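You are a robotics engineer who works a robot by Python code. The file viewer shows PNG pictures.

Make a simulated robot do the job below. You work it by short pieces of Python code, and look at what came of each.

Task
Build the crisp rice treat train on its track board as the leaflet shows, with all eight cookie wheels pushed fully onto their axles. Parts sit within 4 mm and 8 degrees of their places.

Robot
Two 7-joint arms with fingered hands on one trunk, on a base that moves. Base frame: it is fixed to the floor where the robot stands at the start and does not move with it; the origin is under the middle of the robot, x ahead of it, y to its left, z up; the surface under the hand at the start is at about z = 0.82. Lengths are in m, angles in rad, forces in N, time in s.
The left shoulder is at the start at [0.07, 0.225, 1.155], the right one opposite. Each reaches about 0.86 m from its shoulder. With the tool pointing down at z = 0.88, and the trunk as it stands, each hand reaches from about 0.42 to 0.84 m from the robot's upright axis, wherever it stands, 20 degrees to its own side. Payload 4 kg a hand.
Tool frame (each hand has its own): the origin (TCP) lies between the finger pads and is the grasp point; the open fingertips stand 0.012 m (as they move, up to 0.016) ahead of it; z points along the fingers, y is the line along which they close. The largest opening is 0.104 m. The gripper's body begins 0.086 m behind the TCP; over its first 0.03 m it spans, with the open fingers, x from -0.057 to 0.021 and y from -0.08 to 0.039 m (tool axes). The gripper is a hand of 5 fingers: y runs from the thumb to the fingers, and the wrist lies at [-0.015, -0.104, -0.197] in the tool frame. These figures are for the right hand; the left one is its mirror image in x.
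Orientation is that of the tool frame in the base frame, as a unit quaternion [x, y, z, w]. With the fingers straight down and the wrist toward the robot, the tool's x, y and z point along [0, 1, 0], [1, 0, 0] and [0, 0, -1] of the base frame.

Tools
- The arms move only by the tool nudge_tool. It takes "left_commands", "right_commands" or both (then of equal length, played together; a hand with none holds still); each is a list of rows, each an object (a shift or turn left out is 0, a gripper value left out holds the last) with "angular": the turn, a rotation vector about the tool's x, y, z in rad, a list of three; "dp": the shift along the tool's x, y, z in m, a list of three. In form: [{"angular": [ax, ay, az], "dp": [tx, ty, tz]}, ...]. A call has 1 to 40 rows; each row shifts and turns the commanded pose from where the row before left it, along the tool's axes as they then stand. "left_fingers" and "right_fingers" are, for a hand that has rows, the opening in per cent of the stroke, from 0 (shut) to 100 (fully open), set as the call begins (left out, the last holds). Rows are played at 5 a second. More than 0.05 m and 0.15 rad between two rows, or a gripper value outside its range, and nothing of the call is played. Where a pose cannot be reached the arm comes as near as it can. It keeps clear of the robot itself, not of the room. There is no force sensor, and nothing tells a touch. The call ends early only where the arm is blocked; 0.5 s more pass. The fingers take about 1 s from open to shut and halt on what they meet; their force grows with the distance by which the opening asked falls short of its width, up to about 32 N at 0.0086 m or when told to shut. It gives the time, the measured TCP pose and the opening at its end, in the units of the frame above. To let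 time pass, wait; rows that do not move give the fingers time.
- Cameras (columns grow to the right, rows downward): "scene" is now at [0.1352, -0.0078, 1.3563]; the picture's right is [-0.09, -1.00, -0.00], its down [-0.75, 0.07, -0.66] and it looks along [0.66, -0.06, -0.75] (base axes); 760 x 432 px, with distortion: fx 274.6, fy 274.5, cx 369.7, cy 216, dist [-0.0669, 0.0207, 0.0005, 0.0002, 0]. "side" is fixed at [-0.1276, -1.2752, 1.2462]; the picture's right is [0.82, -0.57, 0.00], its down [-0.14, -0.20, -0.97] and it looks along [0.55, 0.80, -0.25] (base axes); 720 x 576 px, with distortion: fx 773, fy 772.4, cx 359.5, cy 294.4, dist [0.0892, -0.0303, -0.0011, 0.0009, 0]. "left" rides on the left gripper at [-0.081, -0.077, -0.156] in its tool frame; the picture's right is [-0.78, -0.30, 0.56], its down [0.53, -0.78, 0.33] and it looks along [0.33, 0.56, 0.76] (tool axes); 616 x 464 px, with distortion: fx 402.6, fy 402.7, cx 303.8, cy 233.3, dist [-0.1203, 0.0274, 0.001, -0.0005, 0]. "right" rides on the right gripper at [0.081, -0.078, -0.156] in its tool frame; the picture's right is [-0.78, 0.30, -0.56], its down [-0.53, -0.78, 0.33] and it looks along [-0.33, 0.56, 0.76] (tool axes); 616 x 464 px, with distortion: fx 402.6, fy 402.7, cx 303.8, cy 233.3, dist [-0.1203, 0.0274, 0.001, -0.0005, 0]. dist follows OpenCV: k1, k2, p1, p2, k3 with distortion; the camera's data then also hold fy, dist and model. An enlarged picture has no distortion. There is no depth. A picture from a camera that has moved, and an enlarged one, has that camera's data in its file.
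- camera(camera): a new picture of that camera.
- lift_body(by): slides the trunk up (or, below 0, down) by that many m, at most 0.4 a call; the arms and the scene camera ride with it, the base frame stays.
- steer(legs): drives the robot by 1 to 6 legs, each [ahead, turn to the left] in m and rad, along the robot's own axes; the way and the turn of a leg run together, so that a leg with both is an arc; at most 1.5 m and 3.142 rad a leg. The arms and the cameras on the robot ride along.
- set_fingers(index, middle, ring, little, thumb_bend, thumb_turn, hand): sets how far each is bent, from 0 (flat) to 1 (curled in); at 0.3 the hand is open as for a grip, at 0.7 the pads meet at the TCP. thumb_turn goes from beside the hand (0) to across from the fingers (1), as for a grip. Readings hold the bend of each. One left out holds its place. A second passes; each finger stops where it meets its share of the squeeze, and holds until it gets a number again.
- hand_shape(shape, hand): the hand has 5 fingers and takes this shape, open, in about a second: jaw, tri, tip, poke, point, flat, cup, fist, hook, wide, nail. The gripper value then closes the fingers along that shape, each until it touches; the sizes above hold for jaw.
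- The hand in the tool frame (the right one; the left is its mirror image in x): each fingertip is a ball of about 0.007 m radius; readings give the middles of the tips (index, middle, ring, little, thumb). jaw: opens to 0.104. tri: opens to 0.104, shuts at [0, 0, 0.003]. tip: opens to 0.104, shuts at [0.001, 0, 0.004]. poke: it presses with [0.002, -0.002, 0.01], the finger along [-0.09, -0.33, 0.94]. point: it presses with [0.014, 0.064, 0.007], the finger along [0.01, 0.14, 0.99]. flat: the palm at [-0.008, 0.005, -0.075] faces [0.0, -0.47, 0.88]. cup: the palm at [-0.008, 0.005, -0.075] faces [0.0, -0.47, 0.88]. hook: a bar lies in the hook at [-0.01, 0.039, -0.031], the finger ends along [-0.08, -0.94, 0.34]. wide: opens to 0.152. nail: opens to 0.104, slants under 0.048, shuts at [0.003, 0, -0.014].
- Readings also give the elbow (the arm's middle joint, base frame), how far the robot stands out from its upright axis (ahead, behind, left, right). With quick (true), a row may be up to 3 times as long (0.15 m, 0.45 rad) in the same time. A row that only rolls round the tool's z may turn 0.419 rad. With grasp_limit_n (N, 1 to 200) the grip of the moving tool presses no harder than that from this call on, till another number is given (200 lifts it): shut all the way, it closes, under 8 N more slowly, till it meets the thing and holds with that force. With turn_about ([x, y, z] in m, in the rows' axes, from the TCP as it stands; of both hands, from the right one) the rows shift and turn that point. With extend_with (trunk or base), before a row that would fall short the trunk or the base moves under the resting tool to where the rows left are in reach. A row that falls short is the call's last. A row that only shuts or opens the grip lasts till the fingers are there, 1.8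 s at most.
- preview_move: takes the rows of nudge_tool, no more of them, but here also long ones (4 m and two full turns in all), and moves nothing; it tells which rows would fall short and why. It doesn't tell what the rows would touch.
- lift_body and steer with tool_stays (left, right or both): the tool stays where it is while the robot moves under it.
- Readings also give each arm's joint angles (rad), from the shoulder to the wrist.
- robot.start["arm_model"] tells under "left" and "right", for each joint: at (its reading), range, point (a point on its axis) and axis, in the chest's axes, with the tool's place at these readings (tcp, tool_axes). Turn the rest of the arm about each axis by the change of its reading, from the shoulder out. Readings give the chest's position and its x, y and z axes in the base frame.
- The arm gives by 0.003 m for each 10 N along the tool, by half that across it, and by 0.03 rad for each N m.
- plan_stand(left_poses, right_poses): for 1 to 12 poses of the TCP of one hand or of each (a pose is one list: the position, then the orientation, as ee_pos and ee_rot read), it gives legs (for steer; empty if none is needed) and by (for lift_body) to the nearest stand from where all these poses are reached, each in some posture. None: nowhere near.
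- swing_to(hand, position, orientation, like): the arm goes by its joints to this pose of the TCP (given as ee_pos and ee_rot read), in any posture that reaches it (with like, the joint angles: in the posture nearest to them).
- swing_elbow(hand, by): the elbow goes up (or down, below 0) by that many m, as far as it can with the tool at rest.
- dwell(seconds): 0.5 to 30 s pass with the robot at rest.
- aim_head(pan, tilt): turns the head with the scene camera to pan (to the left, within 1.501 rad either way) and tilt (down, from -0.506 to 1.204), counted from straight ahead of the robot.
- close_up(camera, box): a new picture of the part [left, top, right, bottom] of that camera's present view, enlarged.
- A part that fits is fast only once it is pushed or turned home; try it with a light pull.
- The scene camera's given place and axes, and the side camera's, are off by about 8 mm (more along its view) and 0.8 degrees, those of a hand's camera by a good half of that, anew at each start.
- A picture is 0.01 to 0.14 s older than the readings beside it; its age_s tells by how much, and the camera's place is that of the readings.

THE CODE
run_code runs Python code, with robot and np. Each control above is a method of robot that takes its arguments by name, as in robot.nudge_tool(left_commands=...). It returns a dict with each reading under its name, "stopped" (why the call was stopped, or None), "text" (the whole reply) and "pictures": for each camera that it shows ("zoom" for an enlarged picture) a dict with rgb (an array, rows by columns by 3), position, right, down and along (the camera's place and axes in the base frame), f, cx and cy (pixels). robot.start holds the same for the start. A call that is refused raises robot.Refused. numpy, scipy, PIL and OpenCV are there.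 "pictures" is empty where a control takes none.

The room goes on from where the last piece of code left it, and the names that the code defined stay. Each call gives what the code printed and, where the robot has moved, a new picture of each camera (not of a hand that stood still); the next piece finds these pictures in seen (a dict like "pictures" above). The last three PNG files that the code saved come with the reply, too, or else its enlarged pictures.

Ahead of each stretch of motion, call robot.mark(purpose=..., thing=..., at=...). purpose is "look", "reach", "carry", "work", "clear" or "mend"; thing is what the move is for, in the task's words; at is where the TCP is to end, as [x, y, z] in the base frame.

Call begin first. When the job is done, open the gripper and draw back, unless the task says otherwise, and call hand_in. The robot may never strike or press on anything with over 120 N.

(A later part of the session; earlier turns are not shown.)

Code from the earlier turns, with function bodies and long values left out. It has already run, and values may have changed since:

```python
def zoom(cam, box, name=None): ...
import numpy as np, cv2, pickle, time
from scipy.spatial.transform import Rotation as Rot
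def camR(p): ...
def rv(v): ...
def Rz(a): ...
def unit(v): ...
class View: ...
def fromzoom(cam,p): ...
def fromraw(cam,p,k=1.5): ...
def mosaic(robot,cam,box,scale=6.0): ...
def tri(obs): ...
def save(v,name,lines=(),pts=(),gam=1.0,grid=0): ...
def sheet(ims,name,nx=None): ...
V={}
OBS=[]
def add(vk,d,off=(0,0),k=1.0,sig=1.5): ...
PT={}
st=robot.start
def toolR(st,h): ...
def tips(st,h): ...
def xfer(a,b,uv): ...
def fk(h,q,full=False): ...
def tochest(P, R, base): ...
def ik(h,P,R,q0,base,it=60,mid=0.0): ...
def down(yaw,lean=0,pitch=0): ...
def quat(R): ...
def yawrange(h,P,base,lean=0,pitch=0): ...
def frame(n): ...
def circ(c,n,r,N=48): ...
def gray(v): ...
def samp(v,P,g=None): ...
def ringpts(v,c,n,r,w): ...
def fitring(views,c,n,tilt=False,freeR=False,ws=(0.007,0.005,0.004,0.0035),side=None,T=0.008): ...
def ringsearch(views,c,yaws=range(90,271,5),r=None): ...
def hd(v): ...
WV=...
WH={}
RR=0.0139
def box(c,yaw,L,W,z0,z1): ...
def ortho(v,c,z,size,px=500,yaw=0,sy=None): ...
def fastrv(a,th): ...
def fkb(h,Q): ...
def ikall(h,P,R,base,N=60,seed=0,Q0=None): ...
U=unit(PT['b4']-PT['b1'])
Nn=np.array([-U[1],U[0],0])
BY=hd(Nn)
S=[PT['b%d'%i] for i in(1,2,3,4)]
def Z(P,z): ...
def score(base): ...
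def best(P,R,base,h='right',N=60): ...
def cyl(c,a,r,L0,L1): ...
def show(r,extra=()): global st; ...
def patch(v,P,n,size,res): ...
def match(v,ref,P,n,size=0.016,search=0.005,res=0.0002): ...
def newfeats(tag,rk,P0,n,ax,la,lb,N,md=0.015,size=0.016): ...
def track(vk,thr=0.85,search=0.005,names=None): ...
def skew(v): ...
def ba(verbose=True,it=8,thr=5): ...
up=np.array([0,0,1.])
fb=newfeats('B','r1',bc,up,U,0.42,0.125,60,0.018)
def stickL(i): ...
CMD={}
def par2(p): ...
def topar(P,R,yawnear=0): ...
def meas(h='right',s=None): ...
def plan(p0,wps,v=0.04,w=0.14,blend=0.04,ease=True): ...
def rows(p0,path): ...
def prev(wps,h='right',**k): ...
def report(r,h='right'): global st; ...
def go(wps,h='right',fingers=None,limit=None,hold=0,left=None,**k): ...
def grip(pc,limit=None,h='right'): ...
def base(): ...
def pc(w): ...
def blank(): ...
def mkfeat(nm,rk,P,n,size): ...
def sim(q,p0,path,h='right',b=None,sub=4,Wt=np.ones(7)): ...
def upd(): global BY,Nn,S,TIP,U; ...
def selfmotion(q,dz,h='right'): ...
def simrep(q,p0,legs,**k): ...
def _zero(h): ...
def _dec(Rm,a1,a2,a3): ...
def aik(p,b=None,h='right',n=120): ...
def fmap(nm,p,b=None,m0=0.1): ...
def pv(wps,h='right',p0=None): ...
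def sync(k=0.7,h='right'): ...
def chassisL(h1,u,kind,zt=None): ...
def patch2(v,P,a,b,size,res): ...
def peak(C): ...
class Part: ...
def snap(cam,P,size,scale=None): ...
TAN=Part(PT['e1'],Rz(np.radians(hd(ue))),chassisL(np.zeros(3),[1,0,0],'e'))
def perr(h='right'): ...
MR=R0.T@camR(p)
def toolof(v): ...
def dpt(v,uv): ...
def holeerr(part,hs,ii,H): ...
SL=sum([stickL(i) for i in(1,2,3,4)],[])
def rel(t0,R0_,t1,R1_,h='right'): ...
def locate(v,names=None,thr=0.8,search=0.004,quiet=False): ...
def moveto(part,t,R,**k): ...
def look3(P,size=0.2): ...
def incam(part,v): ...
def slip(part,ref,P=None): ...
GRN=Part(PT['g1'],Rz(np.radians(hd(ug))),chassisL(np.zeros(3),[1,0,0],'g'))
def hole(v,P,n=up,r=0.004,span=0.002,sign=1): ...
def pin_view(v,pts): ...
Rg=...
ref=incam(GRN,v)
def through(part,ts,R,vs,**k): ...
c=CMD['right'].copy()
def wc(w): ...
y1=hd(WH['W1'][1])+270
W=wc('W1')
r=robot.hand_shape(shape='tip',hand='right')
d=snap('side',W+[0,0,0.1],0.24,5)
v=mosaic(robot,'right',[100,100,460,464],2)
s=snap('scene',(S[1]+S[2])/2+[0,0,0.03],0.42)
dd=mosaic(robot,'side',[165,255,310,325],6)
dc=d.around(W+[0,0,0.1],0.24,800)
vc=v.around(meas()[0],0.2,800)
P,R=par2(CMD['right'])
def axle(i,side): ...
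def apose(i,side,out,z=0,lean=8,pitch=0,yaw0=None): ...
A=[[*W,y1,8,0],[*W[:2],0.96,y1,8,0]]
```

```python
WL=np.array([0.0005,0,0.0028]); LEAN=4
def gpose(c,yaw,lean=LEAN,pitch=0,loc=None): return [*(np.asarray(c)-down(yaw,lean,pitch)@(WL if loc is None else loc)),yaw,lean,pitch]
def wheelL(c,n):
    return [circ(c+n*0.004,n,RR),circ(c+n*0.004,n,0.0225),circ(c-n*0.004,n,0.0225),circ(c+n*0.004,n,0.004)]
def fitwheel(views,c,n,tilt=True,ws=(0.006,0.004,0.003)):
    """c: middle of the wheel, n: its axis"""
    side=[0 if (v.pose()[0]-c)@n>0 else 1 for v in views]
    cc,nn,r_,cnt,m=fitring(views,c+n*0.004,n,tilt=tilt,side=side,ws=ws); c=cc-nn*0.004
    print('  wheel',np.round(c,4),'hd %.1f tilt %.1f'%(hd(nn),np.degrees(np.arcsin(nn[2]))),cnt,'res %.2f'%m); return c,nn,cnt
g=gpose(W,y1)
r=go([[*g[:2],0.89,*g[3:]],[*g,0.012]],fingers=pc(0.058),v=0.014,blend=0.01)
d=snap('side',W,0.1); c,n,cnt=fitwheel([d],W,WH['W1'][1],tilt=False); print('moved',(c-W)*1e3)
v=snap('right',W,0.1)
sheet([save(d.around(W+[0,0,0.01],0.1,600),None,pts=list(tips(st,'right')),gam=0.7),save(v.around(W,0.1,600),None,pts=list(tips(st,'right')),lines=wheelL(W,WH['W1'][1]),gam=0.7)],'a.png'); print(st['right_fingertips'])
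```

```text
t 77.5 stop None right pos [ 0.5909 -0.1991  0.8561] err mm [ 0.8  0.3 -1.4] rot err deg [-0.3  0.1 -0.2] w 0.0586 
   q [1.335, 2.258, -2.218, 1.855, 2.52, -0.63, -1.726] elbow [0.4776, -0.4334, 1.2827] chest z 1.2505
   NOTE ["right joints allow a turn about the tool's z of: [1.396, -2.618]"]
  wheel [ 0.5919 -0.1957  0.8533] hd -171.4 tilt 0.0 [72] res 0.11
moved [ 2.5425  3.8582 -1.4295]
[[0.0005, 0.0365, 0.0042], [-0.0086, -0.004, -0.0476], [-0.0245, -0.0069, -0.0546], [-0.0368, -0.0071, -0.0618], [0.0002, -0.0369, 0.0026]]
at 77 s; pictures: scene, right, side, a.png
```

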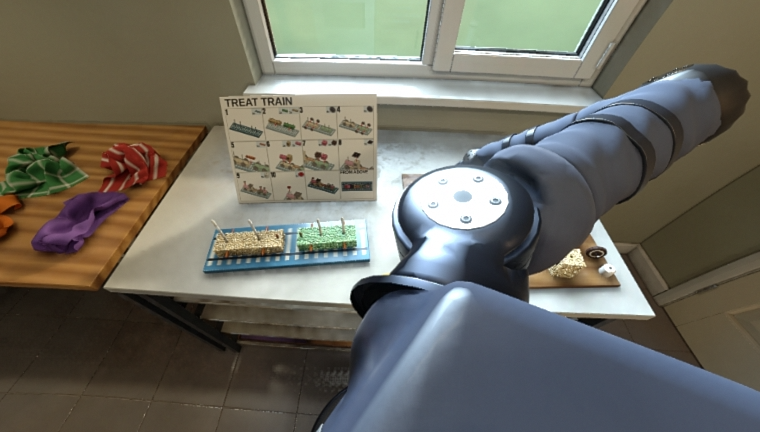

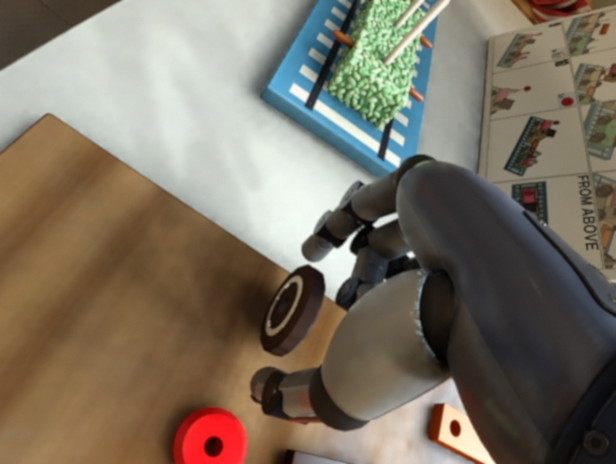

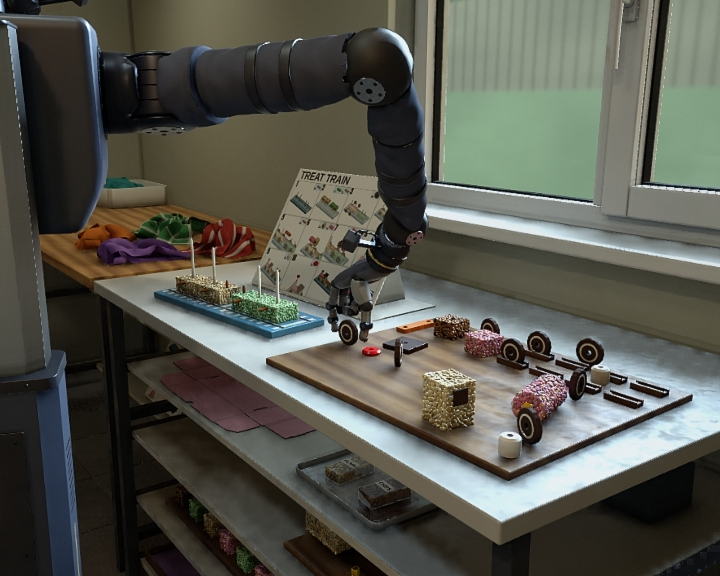

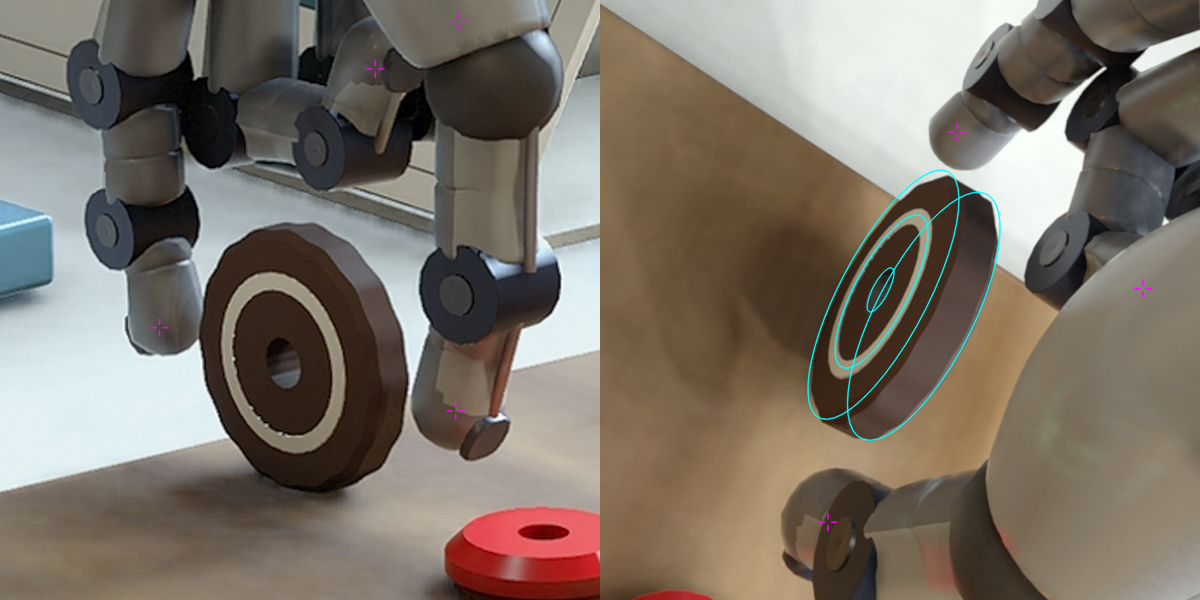

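```python
p=r['pictures']['right']; P,R=meas(); print('mount',R.T@(p['position']-P), np.degrees(Rot.from_matrix((R.T@camR(p))@MR.T).as_rotvec()))
MT=np.array([0.081,-0.078,-0.156])
def intool(v,X,n=None):
    d=v.d; v.d=np.zeros(6); p0,R0_=v.pose(); v.d=d; p,R=v.pose(); Pt,Rt_=toolof(v); M=Rt_.T@R0_@R.T
    x=M@(np.asarray(X)-p)+Rt_.T@(p0-Pt); return x if n is None else (x,M@n)
def wheel_in_hand(loc,nl=None,tilt=True):
    v=snap('right',par2(CMD['right'])[0]+par2(CMD['right'])[1]@loc,0.06,5); Pt,Rt_=toolof(v)
    nl=np.array([np.cos(np.radians(LEAN)),0,np.sin(np.radians(LEAN))]) if nl is None else nl
    c,n,cnt=fitwheel([v],Pt+Rt_@loc,Rt_@nl,tilt=tilt); x,m=intool(v,c,n); print('  in tool mm',np.round(x*1e3,1),'axis',np.round(m,3)); return v,c,n,x,m,cnt[0]
v,c,n,x,m,cnt=wheel_in_hand(WL,tilt=False)
im0=save(v.around(c,0.06,500),None,lines=wheelL(c,n),gam=0.7)
if cnt>30 and abs(x[0]-WL[0])<0.0016 and abs(x[2]-WL[2])<0.003:
    grip(0,12)
    v,c,n,x,m,cnt=wheel_in_hand(WL)
d=snap('side',W,0.1)
sheet([im0,save(v.around(c,0.08,500),None,lines=wheelL(c,n),gam=0.7),save(d.around(W+[0,0,0.01],0.1,500),None,gam=0.7)],'a.png')
```

```text
Traceback (most recent call last):
  File "code43", line 2, in <module>
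    p=r['pictures']['right']; P,R=meas(); print('mount',R.T@(p['position']-P), np.degrees(Rot.from_matrix((R.T@camR(p))@MR.T).as_rotvec()))
      ~~~~~~~~~~~~~^^^^^^^^^
KeyError: 'right'
at 77 s; pictures: none, as the robot has not moved
```

```python
MT=np.array([0.081,-0.078,-0.156])
def intool(v,X,n=None):
    d=v.d; v.d=np.zeros(6); p0,R0_=v.pose(); v.d=d; p,R=v.pose(); Pt,Rt_=toolof(v); M=Rt_.T@R0_@R.T
    x=M@(np.asarray(X)-p)+Rt_.T@(p0-Pt); return x if n is None else (x,M@n)
def wheel_in_hand(loc,nl=None,tilt=True):
    v=snap('right',par2(CMD['right'])[0]+par2(CMD['right'])[1]@loc,0.06,5); Pt,Rt_=toolof(v)
    nl=np.array([np.cos(np.radians(LEAN)),0,np.sin(np.radians(LEAN))]) if nl is None else nl
    c,n,cnt=fitwheel([v],Pt+Rt_@loc,Rt_@nl,tilt=tilt); x,m=intool(v,c,n); print('  in tool mm',np.round(x*1e3,1),'axis',np.round(m,3)); return v,c,n,x,m,cnt[0]
v,c,n,x,m,cnt=wheel_in_hand(WL,tilt=False); print(toolof(v)[0],meas()[0],CMD['right'])
im0=save(v.around(c,0.06,500),None,lines=wheelL(c,n),gam=0.7)
if cnt>30 and abs(x[0]-WL[0])<0.0016 and abs(x[2]-WL[2])<0.003:
    grip(0,12)
    v,c,n,x,m,cnt=wheel_in_hand(WL)
d=snap('side',W,0.1)
sheet([im0,save(v.around(c,0.08,500),None,lines=wheelL(c,n),gam=0.7),save(d.around(W+[0,0,0.01],0.1,500),None,gam=0.7)],'a.png')
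```

```text
wheel [ 0.5896 -0.1993  0.8534] hd -171.2 tilt 0.4 [67] res 0.53
  in tool mm [ 1.7 -0.4  3. ] axis [ 0.998 -0.005  0.07 ]
[ 0.5915 -0.1986  0.8563] [ 0.5909 -0.1991  0.8561] [ 0.5901 -0.1994  0.8575 98.5884  4.      0.    ]
t 79.0 stop None right pos [ 0.591  -0.1993  0.8558] err mm [ 0.9  0.1 -1.7] rot err deg [-0.3  0.1 -0.2] w 0.0385 
   q [1.337, 2.257, -2.218, 1.854, 2.52, -0.63, -1.728] elbow [0.4776, -0.4334, 1.2827] chest z 1.2505
   NOTE ["right joints allow a turn about the tool's z of: [1.396, -2.618]"]
   tips [[0.0008, 0.025, 0.0034], [-0.0091, -0.0038, -0.0525], [-0.0249, -0.0071, -0.0604], [-0.0363, -0.0082, -0.0662], [-0.0001, -0.0288, 0.0025]] bend [0.56, 0.96, 0.98, 0.99, 0.55, 1.0]
  wheel [ 0.5898 -0.2003  0.855 ] hd -171.8 tilt -0.4 [62] res 0.16
  in tool mm [ 2.  -1.3  1.2] axis [0.997 0.004 0.083]
at 79 s; pictures: scene, right, side, a.png
```

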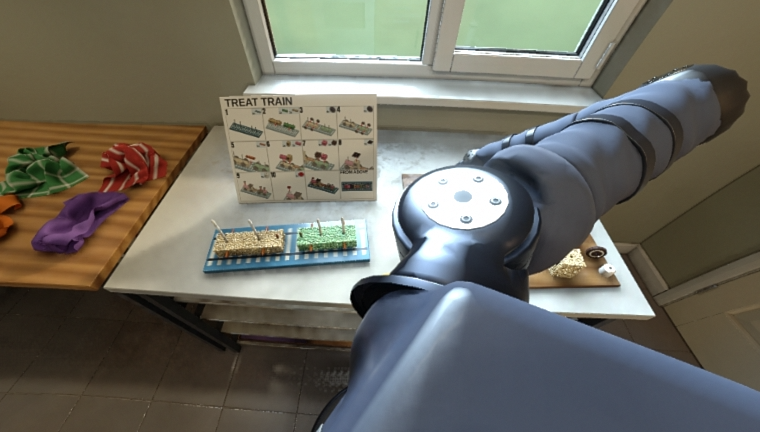

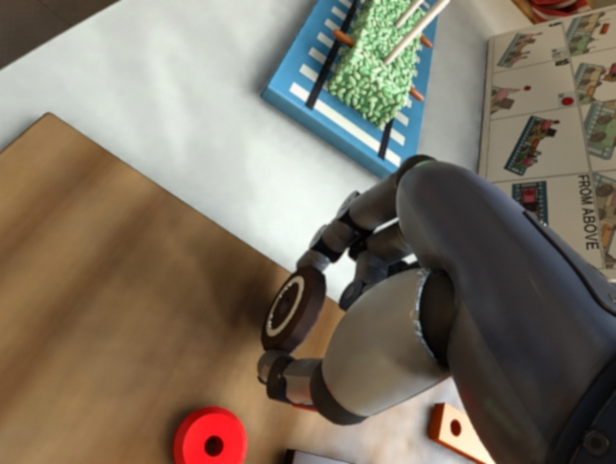

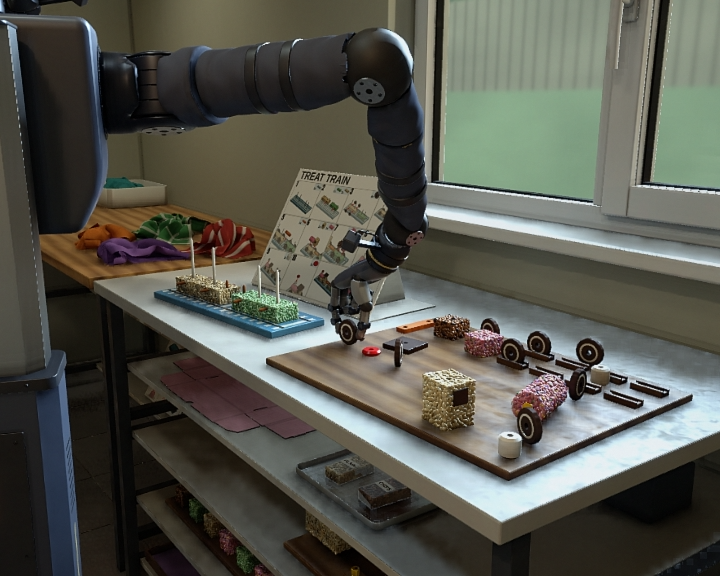

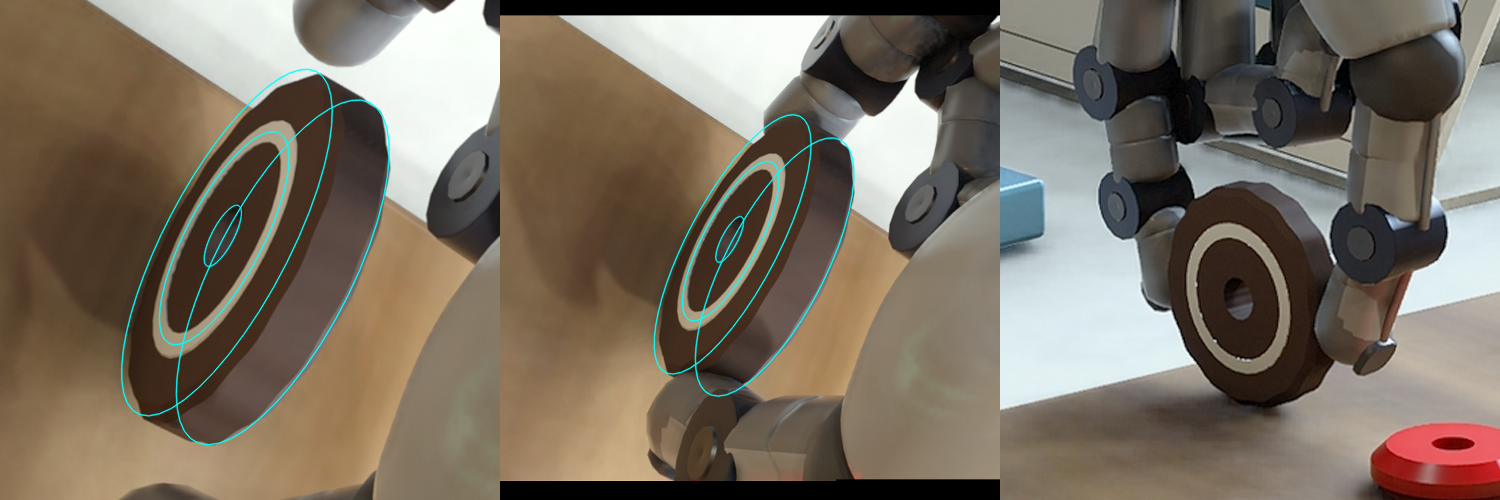

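```python
def wpose(i,side,out,loc,nl,z=0,pitch=0,yaw0=None):
    """tool pose that puts the held wheel on the axle's line, its middle 'out' from the chassis side"""
    p,n=axle(i,side); y=(BY+90 if side>0 else BY-90) if yaw0 is None else yaw0
    R=rv(-n*np.radians(pitch))@down(y,LEAN,0); a=R@nl; w=np.cross(a,-n); R=rv(unit(w)*np.arcsin(np.linalg.norm(w)))@R
    return list(topar(p+n*out+[0,0,z]-R@loc,R,y))
def axleL(i,side):
    p,n=axle(i,side); return [circ(p+n*0.0187,n,0.001),circ(p+n*0.0147,n,0.003),circ(p,n,0.003)]
def werr(i,side,c,n):
    p,a=axle(i,side); n=n*np.sign(n@a); e=c-p
    print('  vs axle: out %.1f along %.1f up %.1f mm; yaw %.1f tilt %.1f'%(e@a*1e3,e@U*1e3,e[2]*1e3,np.degrees(np.cross(a,n)[2]),np.degrees(n[2])))
    return e@a,e@U,e[2]
loc,nl=x,m; i,side=0,1
hov=wpose(i,side,0.028,loc,nl); hi=wpose(i,side,0.04,loc,nl,0.11); c0=CMD['right'].copy(); print(hov)
robot.mark(purpose='carry',thing='cookie wheel 1',at=hov[:3])
r=go([[*c0[:2],0.88,*c0[3:],0.012],[*c0[:2],0.96,*c0[3:],0.035],[0.635,0.0,0.975,*hi[3:]],hi,[*wpose(i,side,0.032,loc,nl,0.02),0.025],[*hov,0.01]],v=0.045,blend=0.04)
v,c,n,x,m,cnt=wheel_in_hand(loc,nl)
v=mosaic(robot,'right',[60,100,340,464],4); s=snap('scene',TAN.w([0.04,0,0]),0.3); d=snap('side',axle(i,side)[0],0.12); locate(v); locate(s)
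c,n,cnt=fitwheel([v],c,n); werr(i,side,c,n); c,n,cnt=fitwheel([v,s],c,n); werr(i,side,c,n)
L=wheelL(c,n)+axleL(i,side)
sheet([save(v.around(c+n*0.01,0.09,600),None,lines=L+TAN.lines(),gam=0.7),save(s.around(c,0.1,600),None,lines=L,gam=0.7),save(d.around(c,0.1,600),None,lines=L,gam=0.7)],'a.png')
```

```text
[np.float64(0.5693572812958139), np.float64(0.29911562895569244), np.float64(0.8641859507703338), np.float64(99.30351885788954), np.float64(4.746339896278884), np.float64(-0.0024605561783626667)]
t 83.9 stop None right pos [0.5701 0.2992 0.8628] err mm [ 0.7  0.1 -1.4] rot err deg [ 0.  -0.1 -0.2] w 0.0378 
   q [0.806, 0.956, -1.004, 1.382, 1.419, -0.791, -0.262] elbow [0.593, -0.1027, 1.1152] chest z 1.2501
   NOTE ["right joints allow a turn about the tool's z of: [2.967, -1.222]"]
  wheel [0.5685 0.2984 0.8613] hd -170.5 tilt 0.1 [66] res 0.17
  in tool mm [ 1.7 -1.4  1.6] axis [ 0.997 -0.009  0.081]
  locate right 7 d [ 0.4  0.4  0.5 -0.3  0.4 -0.1] med 0.51
  locate scene 24 d [ 0.2 -0.1 -0.1 -0.1  0.  -0.1] med 0.17
  wheel [0.5693 0.2987 0.8609] hd -170.5 tilt 0.1 [62] res 0.14
  vs axle: out 29.9 along -0.8 up -2.3 mm; yaw 0.5 tilt -0.1
  wheel [0.5689 0.298  0.8622] hd -170.6 tilt -0.1 [59, 69] res 0.30
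  vs axle: out 29.4 along -0.2 up -1.0 mm; yaw 0.3 tilt 0.1
at 84 s; pictures: scene, right, side, a.png
```

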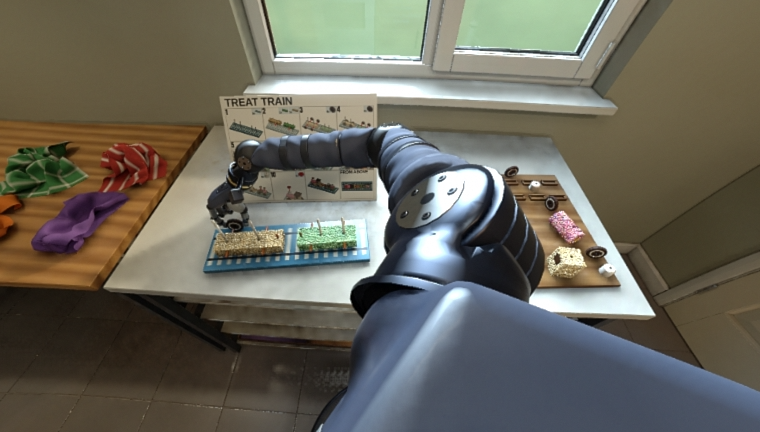

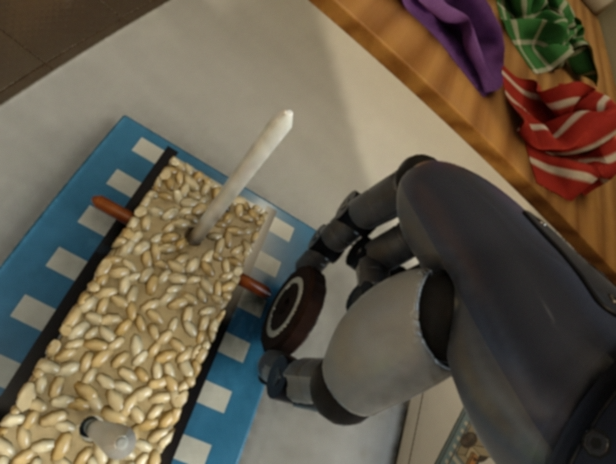

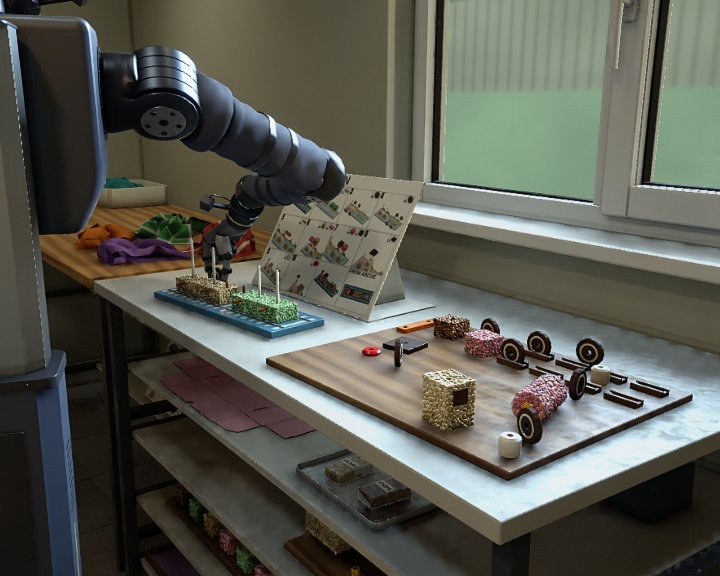

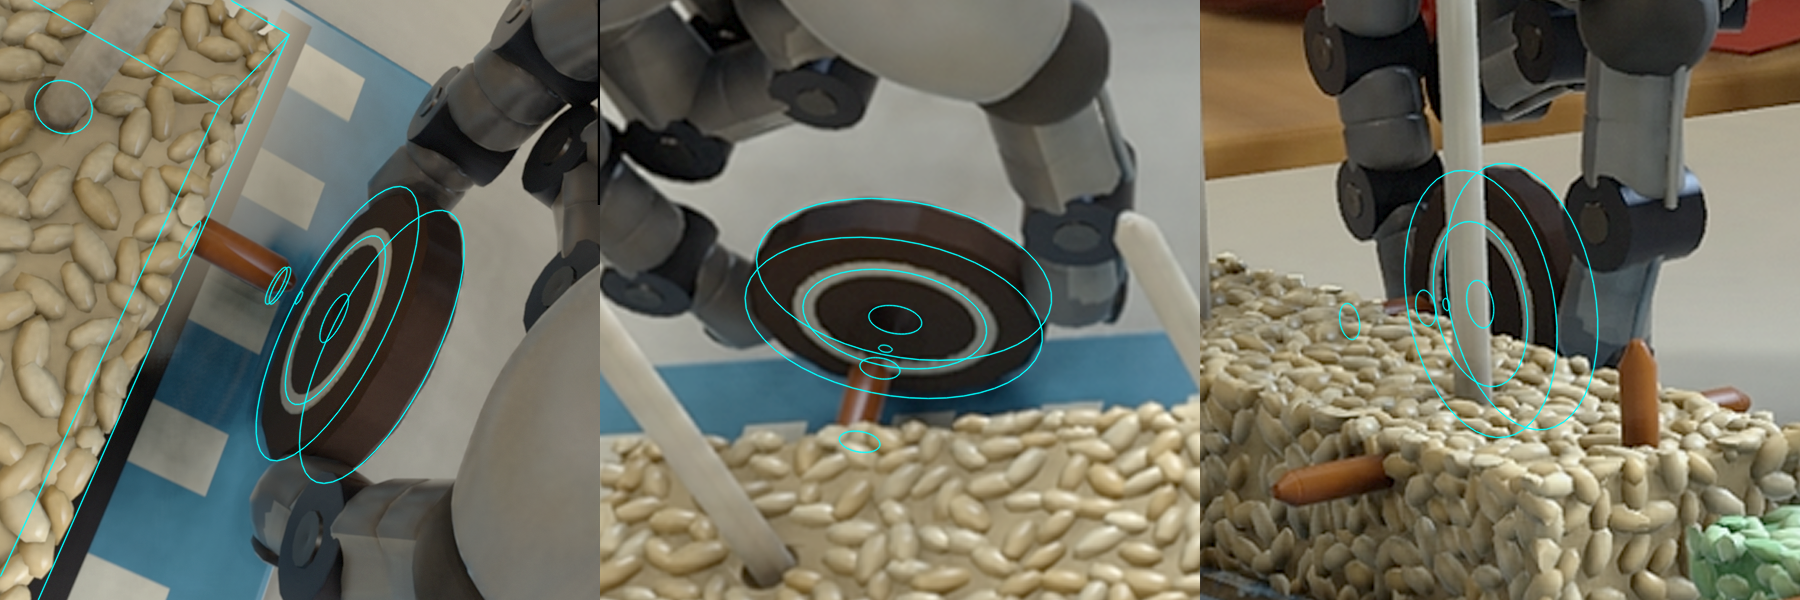

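```python
def AXL(a,b,names): 
    u=unit(Z(PT[b]-PT[a],0)); n=np.array([-u[1],u[0],0]); return [np.round([(PT[k]-PT[a])@u*1e3,(PT[k]-PT[a])@n*1e3,(PT[k]-PT[a])[2]*1e3],1).tolist() for k in names]
print(AXL('e1','e2',['eNR','eFR','eNL','eFL','ep','e2']),AXL('g1','g2',['gNL','gFL','gNR','gFR','gp','g2']))
cc,nn,rr,cnt,m_=fitring([v,s],c+n*0.004,n,tilt=True,freeR=True,ws=(0.004,0.003)); print(rr,cnt,m_); RR=rr
c,n,cnt=fitwheel([v,s],c,n); werr(i,side,c,n)
def wmove(c,n,outs,vs,**k):
    p,a=axle(i,side); n=n*np.sign(n@a); w=np.cross(n,a); D=rv(unit(w)*np.arcsin(np.linalg.norm(w)))
    return go([[*rel(c,np.eye(3),p+a*o,D),vv] for o,vv in zip(outs,vs)],blend=0.001,ease=False,**k)
def board_shift():
    d=mosaic(robot,'side',[205,290,325,340],6); E=[]
    for nm in fb:
        o=[o for o in OBS if o[0]=='d1' and o[1]==nm]
        if o:
            P=V['d1'].onz(o[0][2],PT[nm][2]); m=match(d,V['d1'],P,up,0.016,0.008)
            if m and m[1]>0.9: E.append(m[0]-P)
    e=np.median(E,0) if E else np.ones(3)*9; print('  board shift mm',np.round(e*1e3,1),len(E)); return np.linalg.norm(e)
robot.mark(purpose='work',thing='cookie wheel 1',at=wpose(i,side,0.007,loc,nl)[:3])
x0=x.copy(); wmove(c,n,[0.024,0.014],[0.003,0.003])
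v=mosaic(robot,'right',[60,100,340,464],4); s=snap('scene',TAN.w([0.04,0,0]),0.3); locate(v); locate(s); p,a=axle(i,side)
c,n,cnt=fitwheel([v,s],p+a*0.014,-a); werr(i,side,c,n); print(intool(v,c,n)); board_shift()
L=wheelL(c,n)+axleL(i,side)
sheet([save(v.around(c+n*0.01,0.09,600),None,lines=L,gam=0.7),save(s.around(c,0.1,600),None,gam=0.7)],'a.png')
```

```text
[[77.0, -43.6, -4.7], [76.9, 43.2, -4.7], [-12.8, -43.3, -5.0], [-12.9, 43.2, -4.7], [-47.9, -0.1, 17.3], [82.0, 0.0, -0.0]] [[-24.7, -44.0, -4.8], [-24.8, 42.9, -4.8], [59.1, -43.7, -4.9], [59.2, 43.2, -4.7], [-49.9, -0.4, 17.2], [57.8, -0.0, -0.1]]
0.013781926600162949 [62, 69] 0.15428431983903443
  wheel [0.5688 0.2979 0.8623] hd -170.5 tilt 0.1 [62, 69] res 0.15
  vs axle: out 29.3 along -0.1 up -0.8 mm; yaw 0.4 tilt -0.1
t 85.3 stop None right pos [0.5545 0.2964 0.8655] err mm [ 0.3 -0.1  0.5] rot err deg [ 0.  -0.1  0.1] w 0.0378 
   q [0.798, 0.969, -1.012, 1.445, 1.368, -0.784, -0.183] elbow [0.5941, -0.106, 1.1165] chest z 1.2501
   NOTE ["right joints allow a turn about the tool's z of: [3.142, -1.396]"]
  locate right 7 d [ 0.   0.8  0.1 -1.3  0.3  0.6] med 0.46
  locate scene 23 d [ 0.1 -0.1 -0.  -0.1  0.1 -0.1] med 0.14
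  wheel [0.5535 0.2954 0.8642] hd -170.2 tilt -2.1 [54, 55] res 0.17
  vs axle: out 13.8 along -0.1 up 1.0 mm; yaw 0.7 tilt 2.1
(array([ 0.002 , -0.0018,  0.0007]), array([ 0.9929, -0.016 ,  0.1175]))
  board shift mm [0.1 0.2 0. ] 13
at 85 s; pictures: scene, right, side, a.png
```

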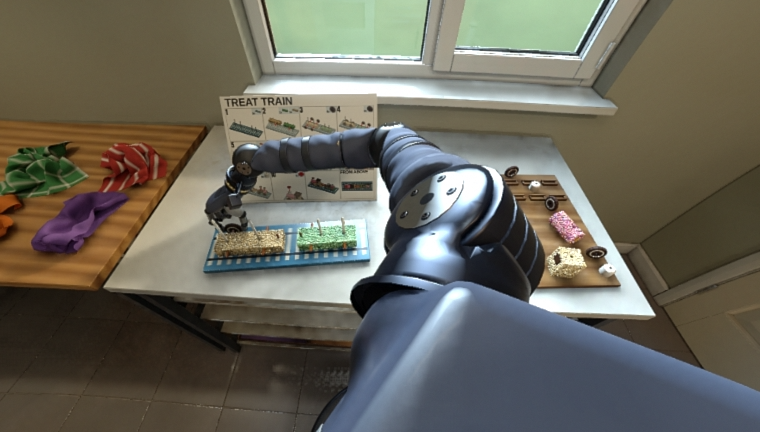

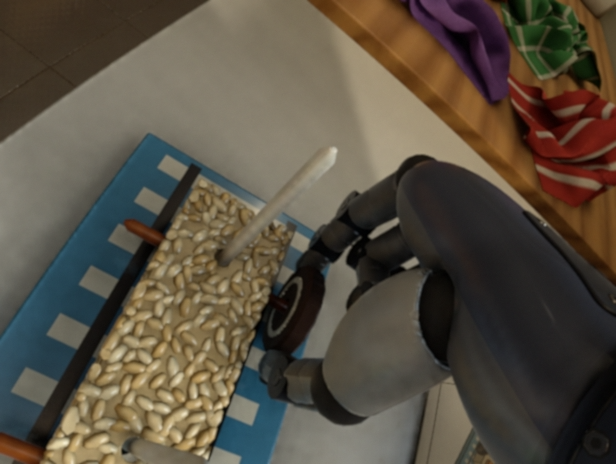

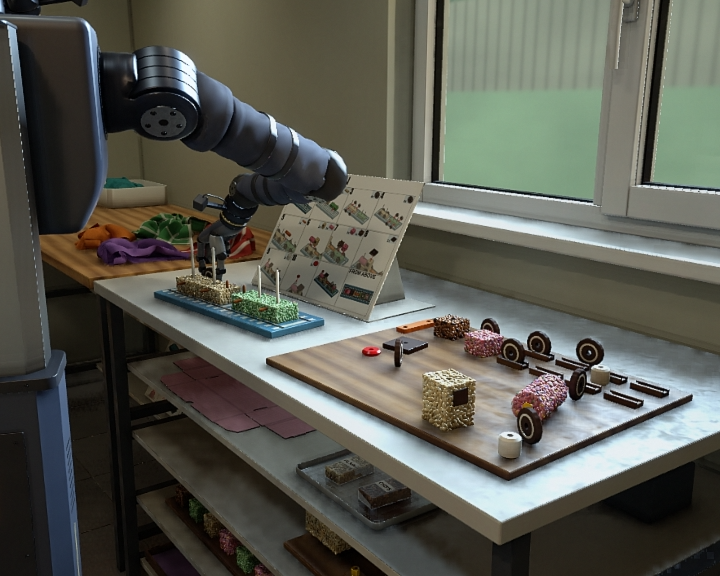

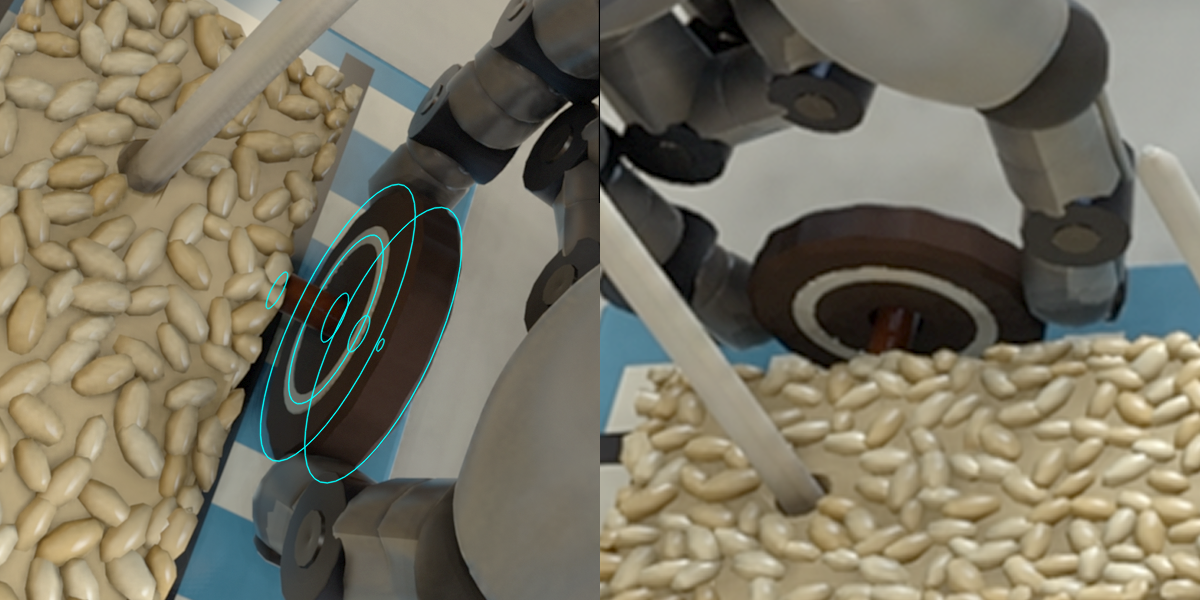

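```python
def axle(i,side):
    part,a=[(TAN,0.077),(TAN,-0.0129),(GRN,-0.0248),(GRN,0.0591)][i]; u=unit(Z(part.R[:,0],0)); n=np.array([-u[1],u[0],0]); n=n*np.sign(n@Nn)*side
    return part.t+u*a+n*0.025-[0,0,0.0048],n
def wlook(out,show=True,name='a.png'):
    global v,s,d,c,n
    p,a=axle(i,side); v=mosaic(robot,'right',[60,100,340,464],4); s=snap('scene',p-a*0.025,0.26); locate(v,quiet=True); locate(s,quiet=True); vs=[v,s]
    if side<0: d=snap('side',p+a*out,0.08); vs=[v,s,d]
    c,n,cnt=fitwheel(vs,p+a*out,-a); e=werr(i,side,c,n); x,m=intool(v,c,n); print('  in tool',np.round(x*1e3,1),np.round(m,3)); L=wheelL(c,n)+axleL(i,side)
    if show: sheet([save(v.around(c+n*0.01,0.08,450),None,lines=L,gam=0.7),save(s.around(c,0.08,450),None,gam=0.7)]+([save(d.around(c,0.08,450),None,lines=L,gam=0.7)] if side<0 else []),name)
    return e
werr(i,side,c,n)
wmove(c,-axle(i,side)[1],[0.006],[0.002])
wlook(0.006); board_shift()
```

```text
vs axle: out 13.8 along 1.4 up 1.2 mm; yaw 0.7 tilt 2.1
<string>:17: RuntimeWarning: invalid value encountered in divide
numpy/linalg/_linalg.py:2431: RuntimeWarning: invalid value encountered in det
  r = _umath_linalg.det(a, signature=signature)
Traceback (most recent call last):
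  File "code47", line 13, in <module>
    wmove(c,-axle(i,side)[1],[0.006],[0.002])
    ~~~~~^^^^^^^^^^^^^^^^^^^^^^^^^^^^^^^^^^^^
  File "code46", line 9, in wmove
    return go([[*rel(c,np.eye(3),p+a*o,D),vv] for o,vv in zip(outs,vs)],blend=0.001,ease=False,**k)
                 ~~~^^^^^^^^^^^^^^^^^^^^^
  File "code34", line 4, in rel
    P,R=par2(CMD[h]); D=R1_@R0_.T; return topar(np.asarray(t1)+D@(P-t0),D@R,CMD[h][3])
                                          ~~~~~^^^^^^^^^^^^^^^^^^^^^^^^^^^^^^^^^^^^^^^
numpy.linalg.LinAlgError: SVD did not converge
at 85 s; pictures: none, as the robot has not moved
```

```python
def align(a,b):
    w=np.cross(a,b); s_=np.linalg.norm(w); return np.eye(3) if s_<1e-9 else rv(w/s_*np.arctan2(s_,a@b))
def wmove(c,n,outs,vs,**k):
    p,a=axle(i,side); D=align(n*np.sign(n@a),a)
    return go([[*rel(c,np.eye(3),p+a*o,D),vv] for o,vv in zip(outs,vs)],blend=0.001,ease=False,**k)
AXO=[0.0766,-0.0130,-0.0246,0.0591]
def axle(i,side):
    part=[TAN,TAN,GRN,GRN][i]; u=unit(Z(part.R[:,0],0)); n=np.array([-u[1],u[0],0]); n=n*np.sign(n@Nn)*side
    return part.t+u*AXO[i]+n*0.025-[0,0,0.0047],n
wmove(c,-axle(i,side)[1],[0.006],[0.002])
wlook(0.006); board_shift()
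```

```text
t 86.5 stop None right pos [0.5485 0.2952 0.8645] err mm [ 2.1 -1.   0.6] rot err deg [ 0.1 -0.   0.1] w 0.0376 
   q [0.792, 0.969, -1.016, 1.468, 1.346, -0.78, -0.154] elbow [0.5931, -0.11, 1.1155] chest z 1.2501
   NOTE ["right joints allow a turn about the tool's z of: [3.142, -1.571]"]
  wheel [0.5459 0.295  0.8634] hd -171.3 tilt 0.3 [38, 44] res 0.23
  vs axle: out 6.2 along 0.2 up 0.3 mm; yaw -0.3 tilt -0.3
  in tool [ 2.3 -1.6  1. ] [0.997 0.004 0.078]
  board shift mm [0.  0.2 0. ] 13
at 87 s; pictures: scene, right, side, a.png
```

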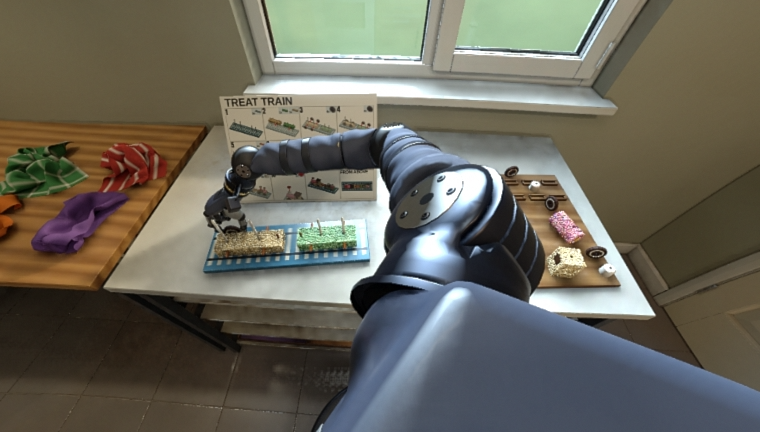

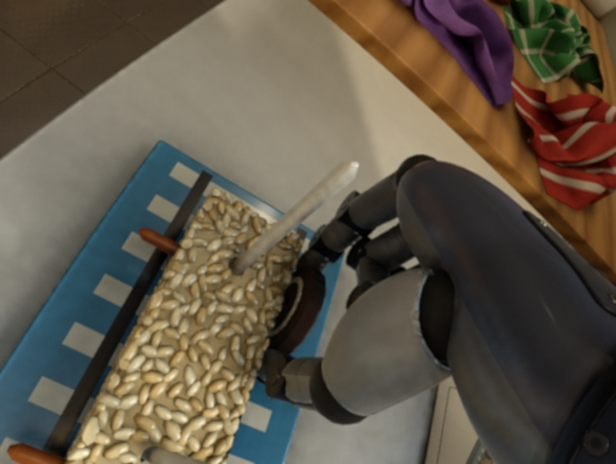

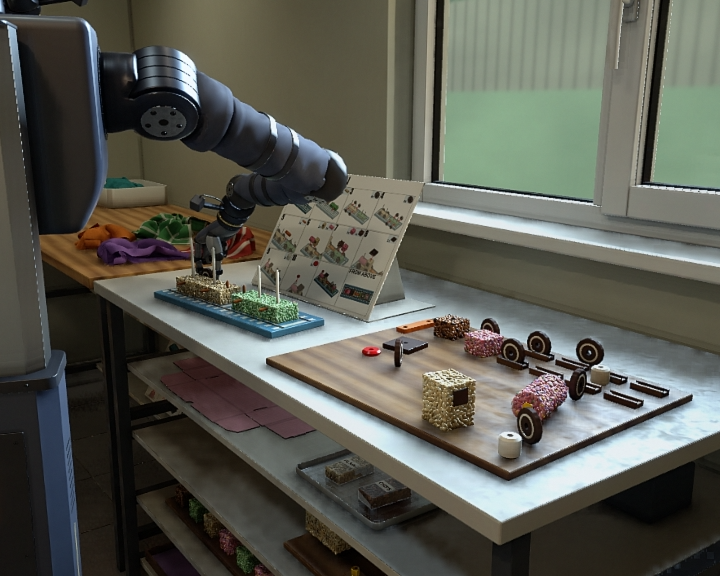

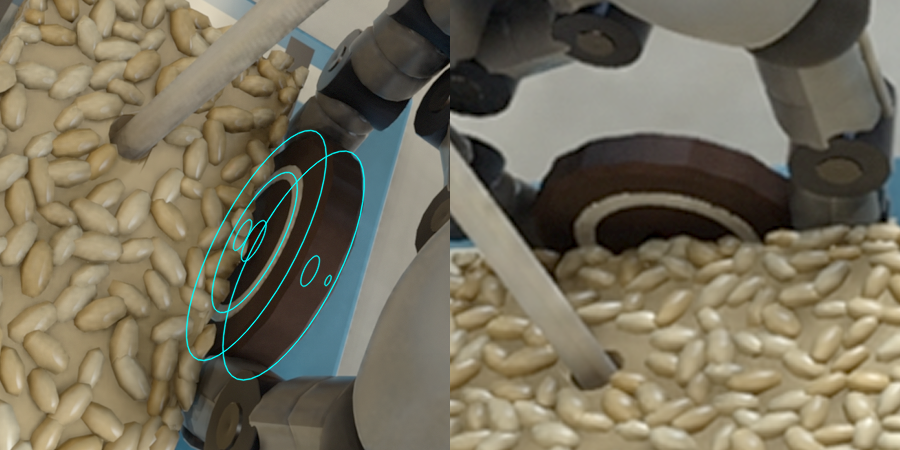

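```python
wmove(c,-axle(i,side)[1],[0.002],[0.001])
wlook(0.004); board_shift(); t_=TAN.t.copy(); dd=mosaic(robot,'side',[165,255,260,315],6); TAN.track([s,dd],flat=True); print('chassis moved',(TAN.w([0.0766,0,0])-Z(S[0],0))@Nn*1e3); werr(i,side,c,n); print(st['right_fingertips'])
```

```text
t 87.7 stop None right pos [0.5453 0.2967 0.8636] err mm [3.2 1.  0.1] rot err deg [ 0.  -0.1  0.2] w 0.0372 
   q [0.787, 0.97, -1.018, 1.478, 1.335, -0.778, -0.141] elbow [0.5931, -0.11, 1.1155] chest z 1.2504
   NOTE ["right joints allow a turn about the tool's z of: [3.142, -1.571]"]
  wheel [0.5439 0.2943 0.8619] hd -169.5 tilt -0.1 [38, 37] res 0.32
  vs axle: out 4.1 along 0.6 up -1.2 mm; yaw 1.5 tilt 0.1
  in tool [ 1.8 -1.3  1.3] [ 0.996 -0.026  0.084]
  board shift mm [0.  0.2 0. ] 13
  track 25 med err mm 0.08 t [0.5271 0.2135 0.8678] ypr [99.25 -0.18 -0.56]
chassis moved 0.23794190610698457
  vs axle: out 4.5 along -0.4 up -1.2 mm; yaw 1.3 tilt 0.1
[[0.0008, 0.025, 0.0034], [-0.0092, -0.0022, -0.0588], [-0.0255, -0.0035, -0.0654], [-0.0373, -0.006, -0.0712], [-0.0002, -0.029, 0.0026]]
at 88 s; pictures: scene, side, a.png
```

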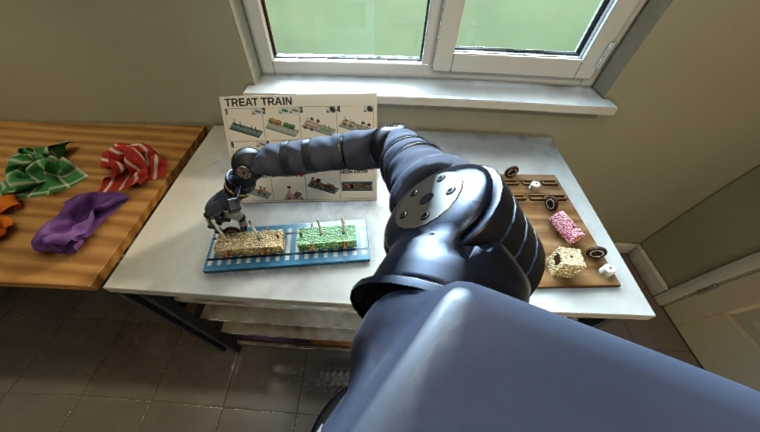

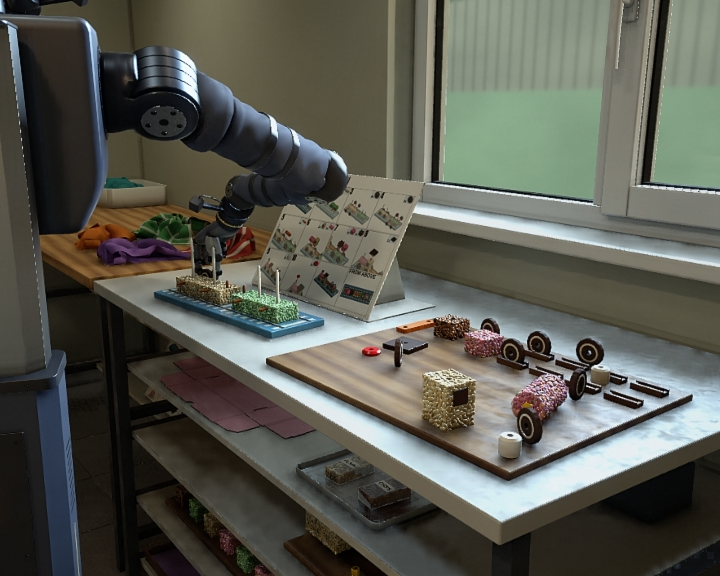

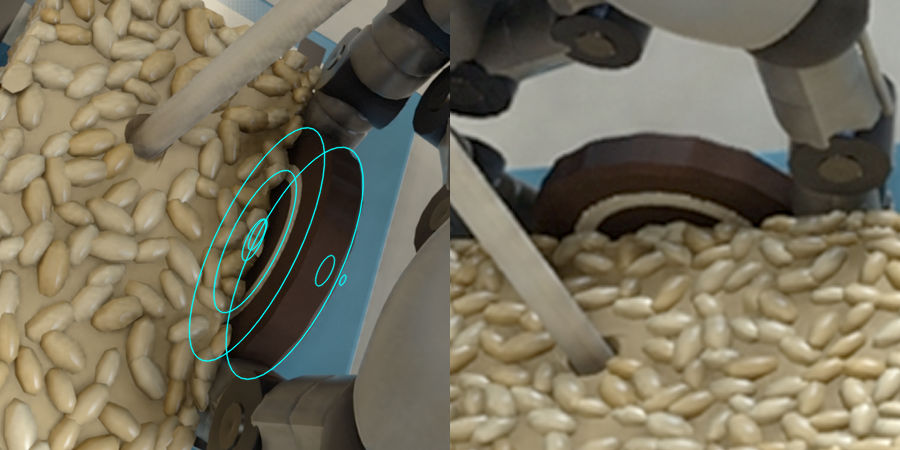

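```python
def wshift(ds,vs,**k):
    a=axle(i,side)[1]; c0=CMD['right'].copy()
    return go([[*(c0[:3]+a*o),*c0[3:],vv] for o,vv in zip(ds,vs)],blend=0.001,ease=False,**k)
wshift([0.0015,0.0015,0.005],[0.0015,0.001,0.0012],limit=2)
wlook(0.0055); print(st['right_fingertips'])
```

```text
t 89.1 stop None right pos [0.5481 0.2969 0.8648] err mm [1.  0.4 1.3] rot err deg [ 0.  -0.1  0.2] w 0.0389 
   q [0.789, 0.969, -1.014, 1.466, 1.347, -0.78, -0.157] elbow [0.5931, -0.11, 1.1155] chest z 1.2504
   NOTE ["right joints allow a turn about the tool's z of: [3.142, -1.571]"]
  wheel [0.5462 0.2943 0.8629] hd -172.0 tilt -0.2 [41, 45] res 0.21
  vs axle: out 6.8 along -0.1 up -0.2 mm; yaw -1.3 tilt 0.2
  in tool [ 2.4 -1.8  0.9] [0.996 0.018 0.084]
[[-0.0003, 0.0257, 0.0038], [-0.0098, -0.0025, -0.052], [-0.0263, -0.0064, -0.0603], [-0.0368, -0.0072, -0.0661], [0.0001, -0.0297, 0.0021]]
at 89 s; pictures: scene, side, a.png
```

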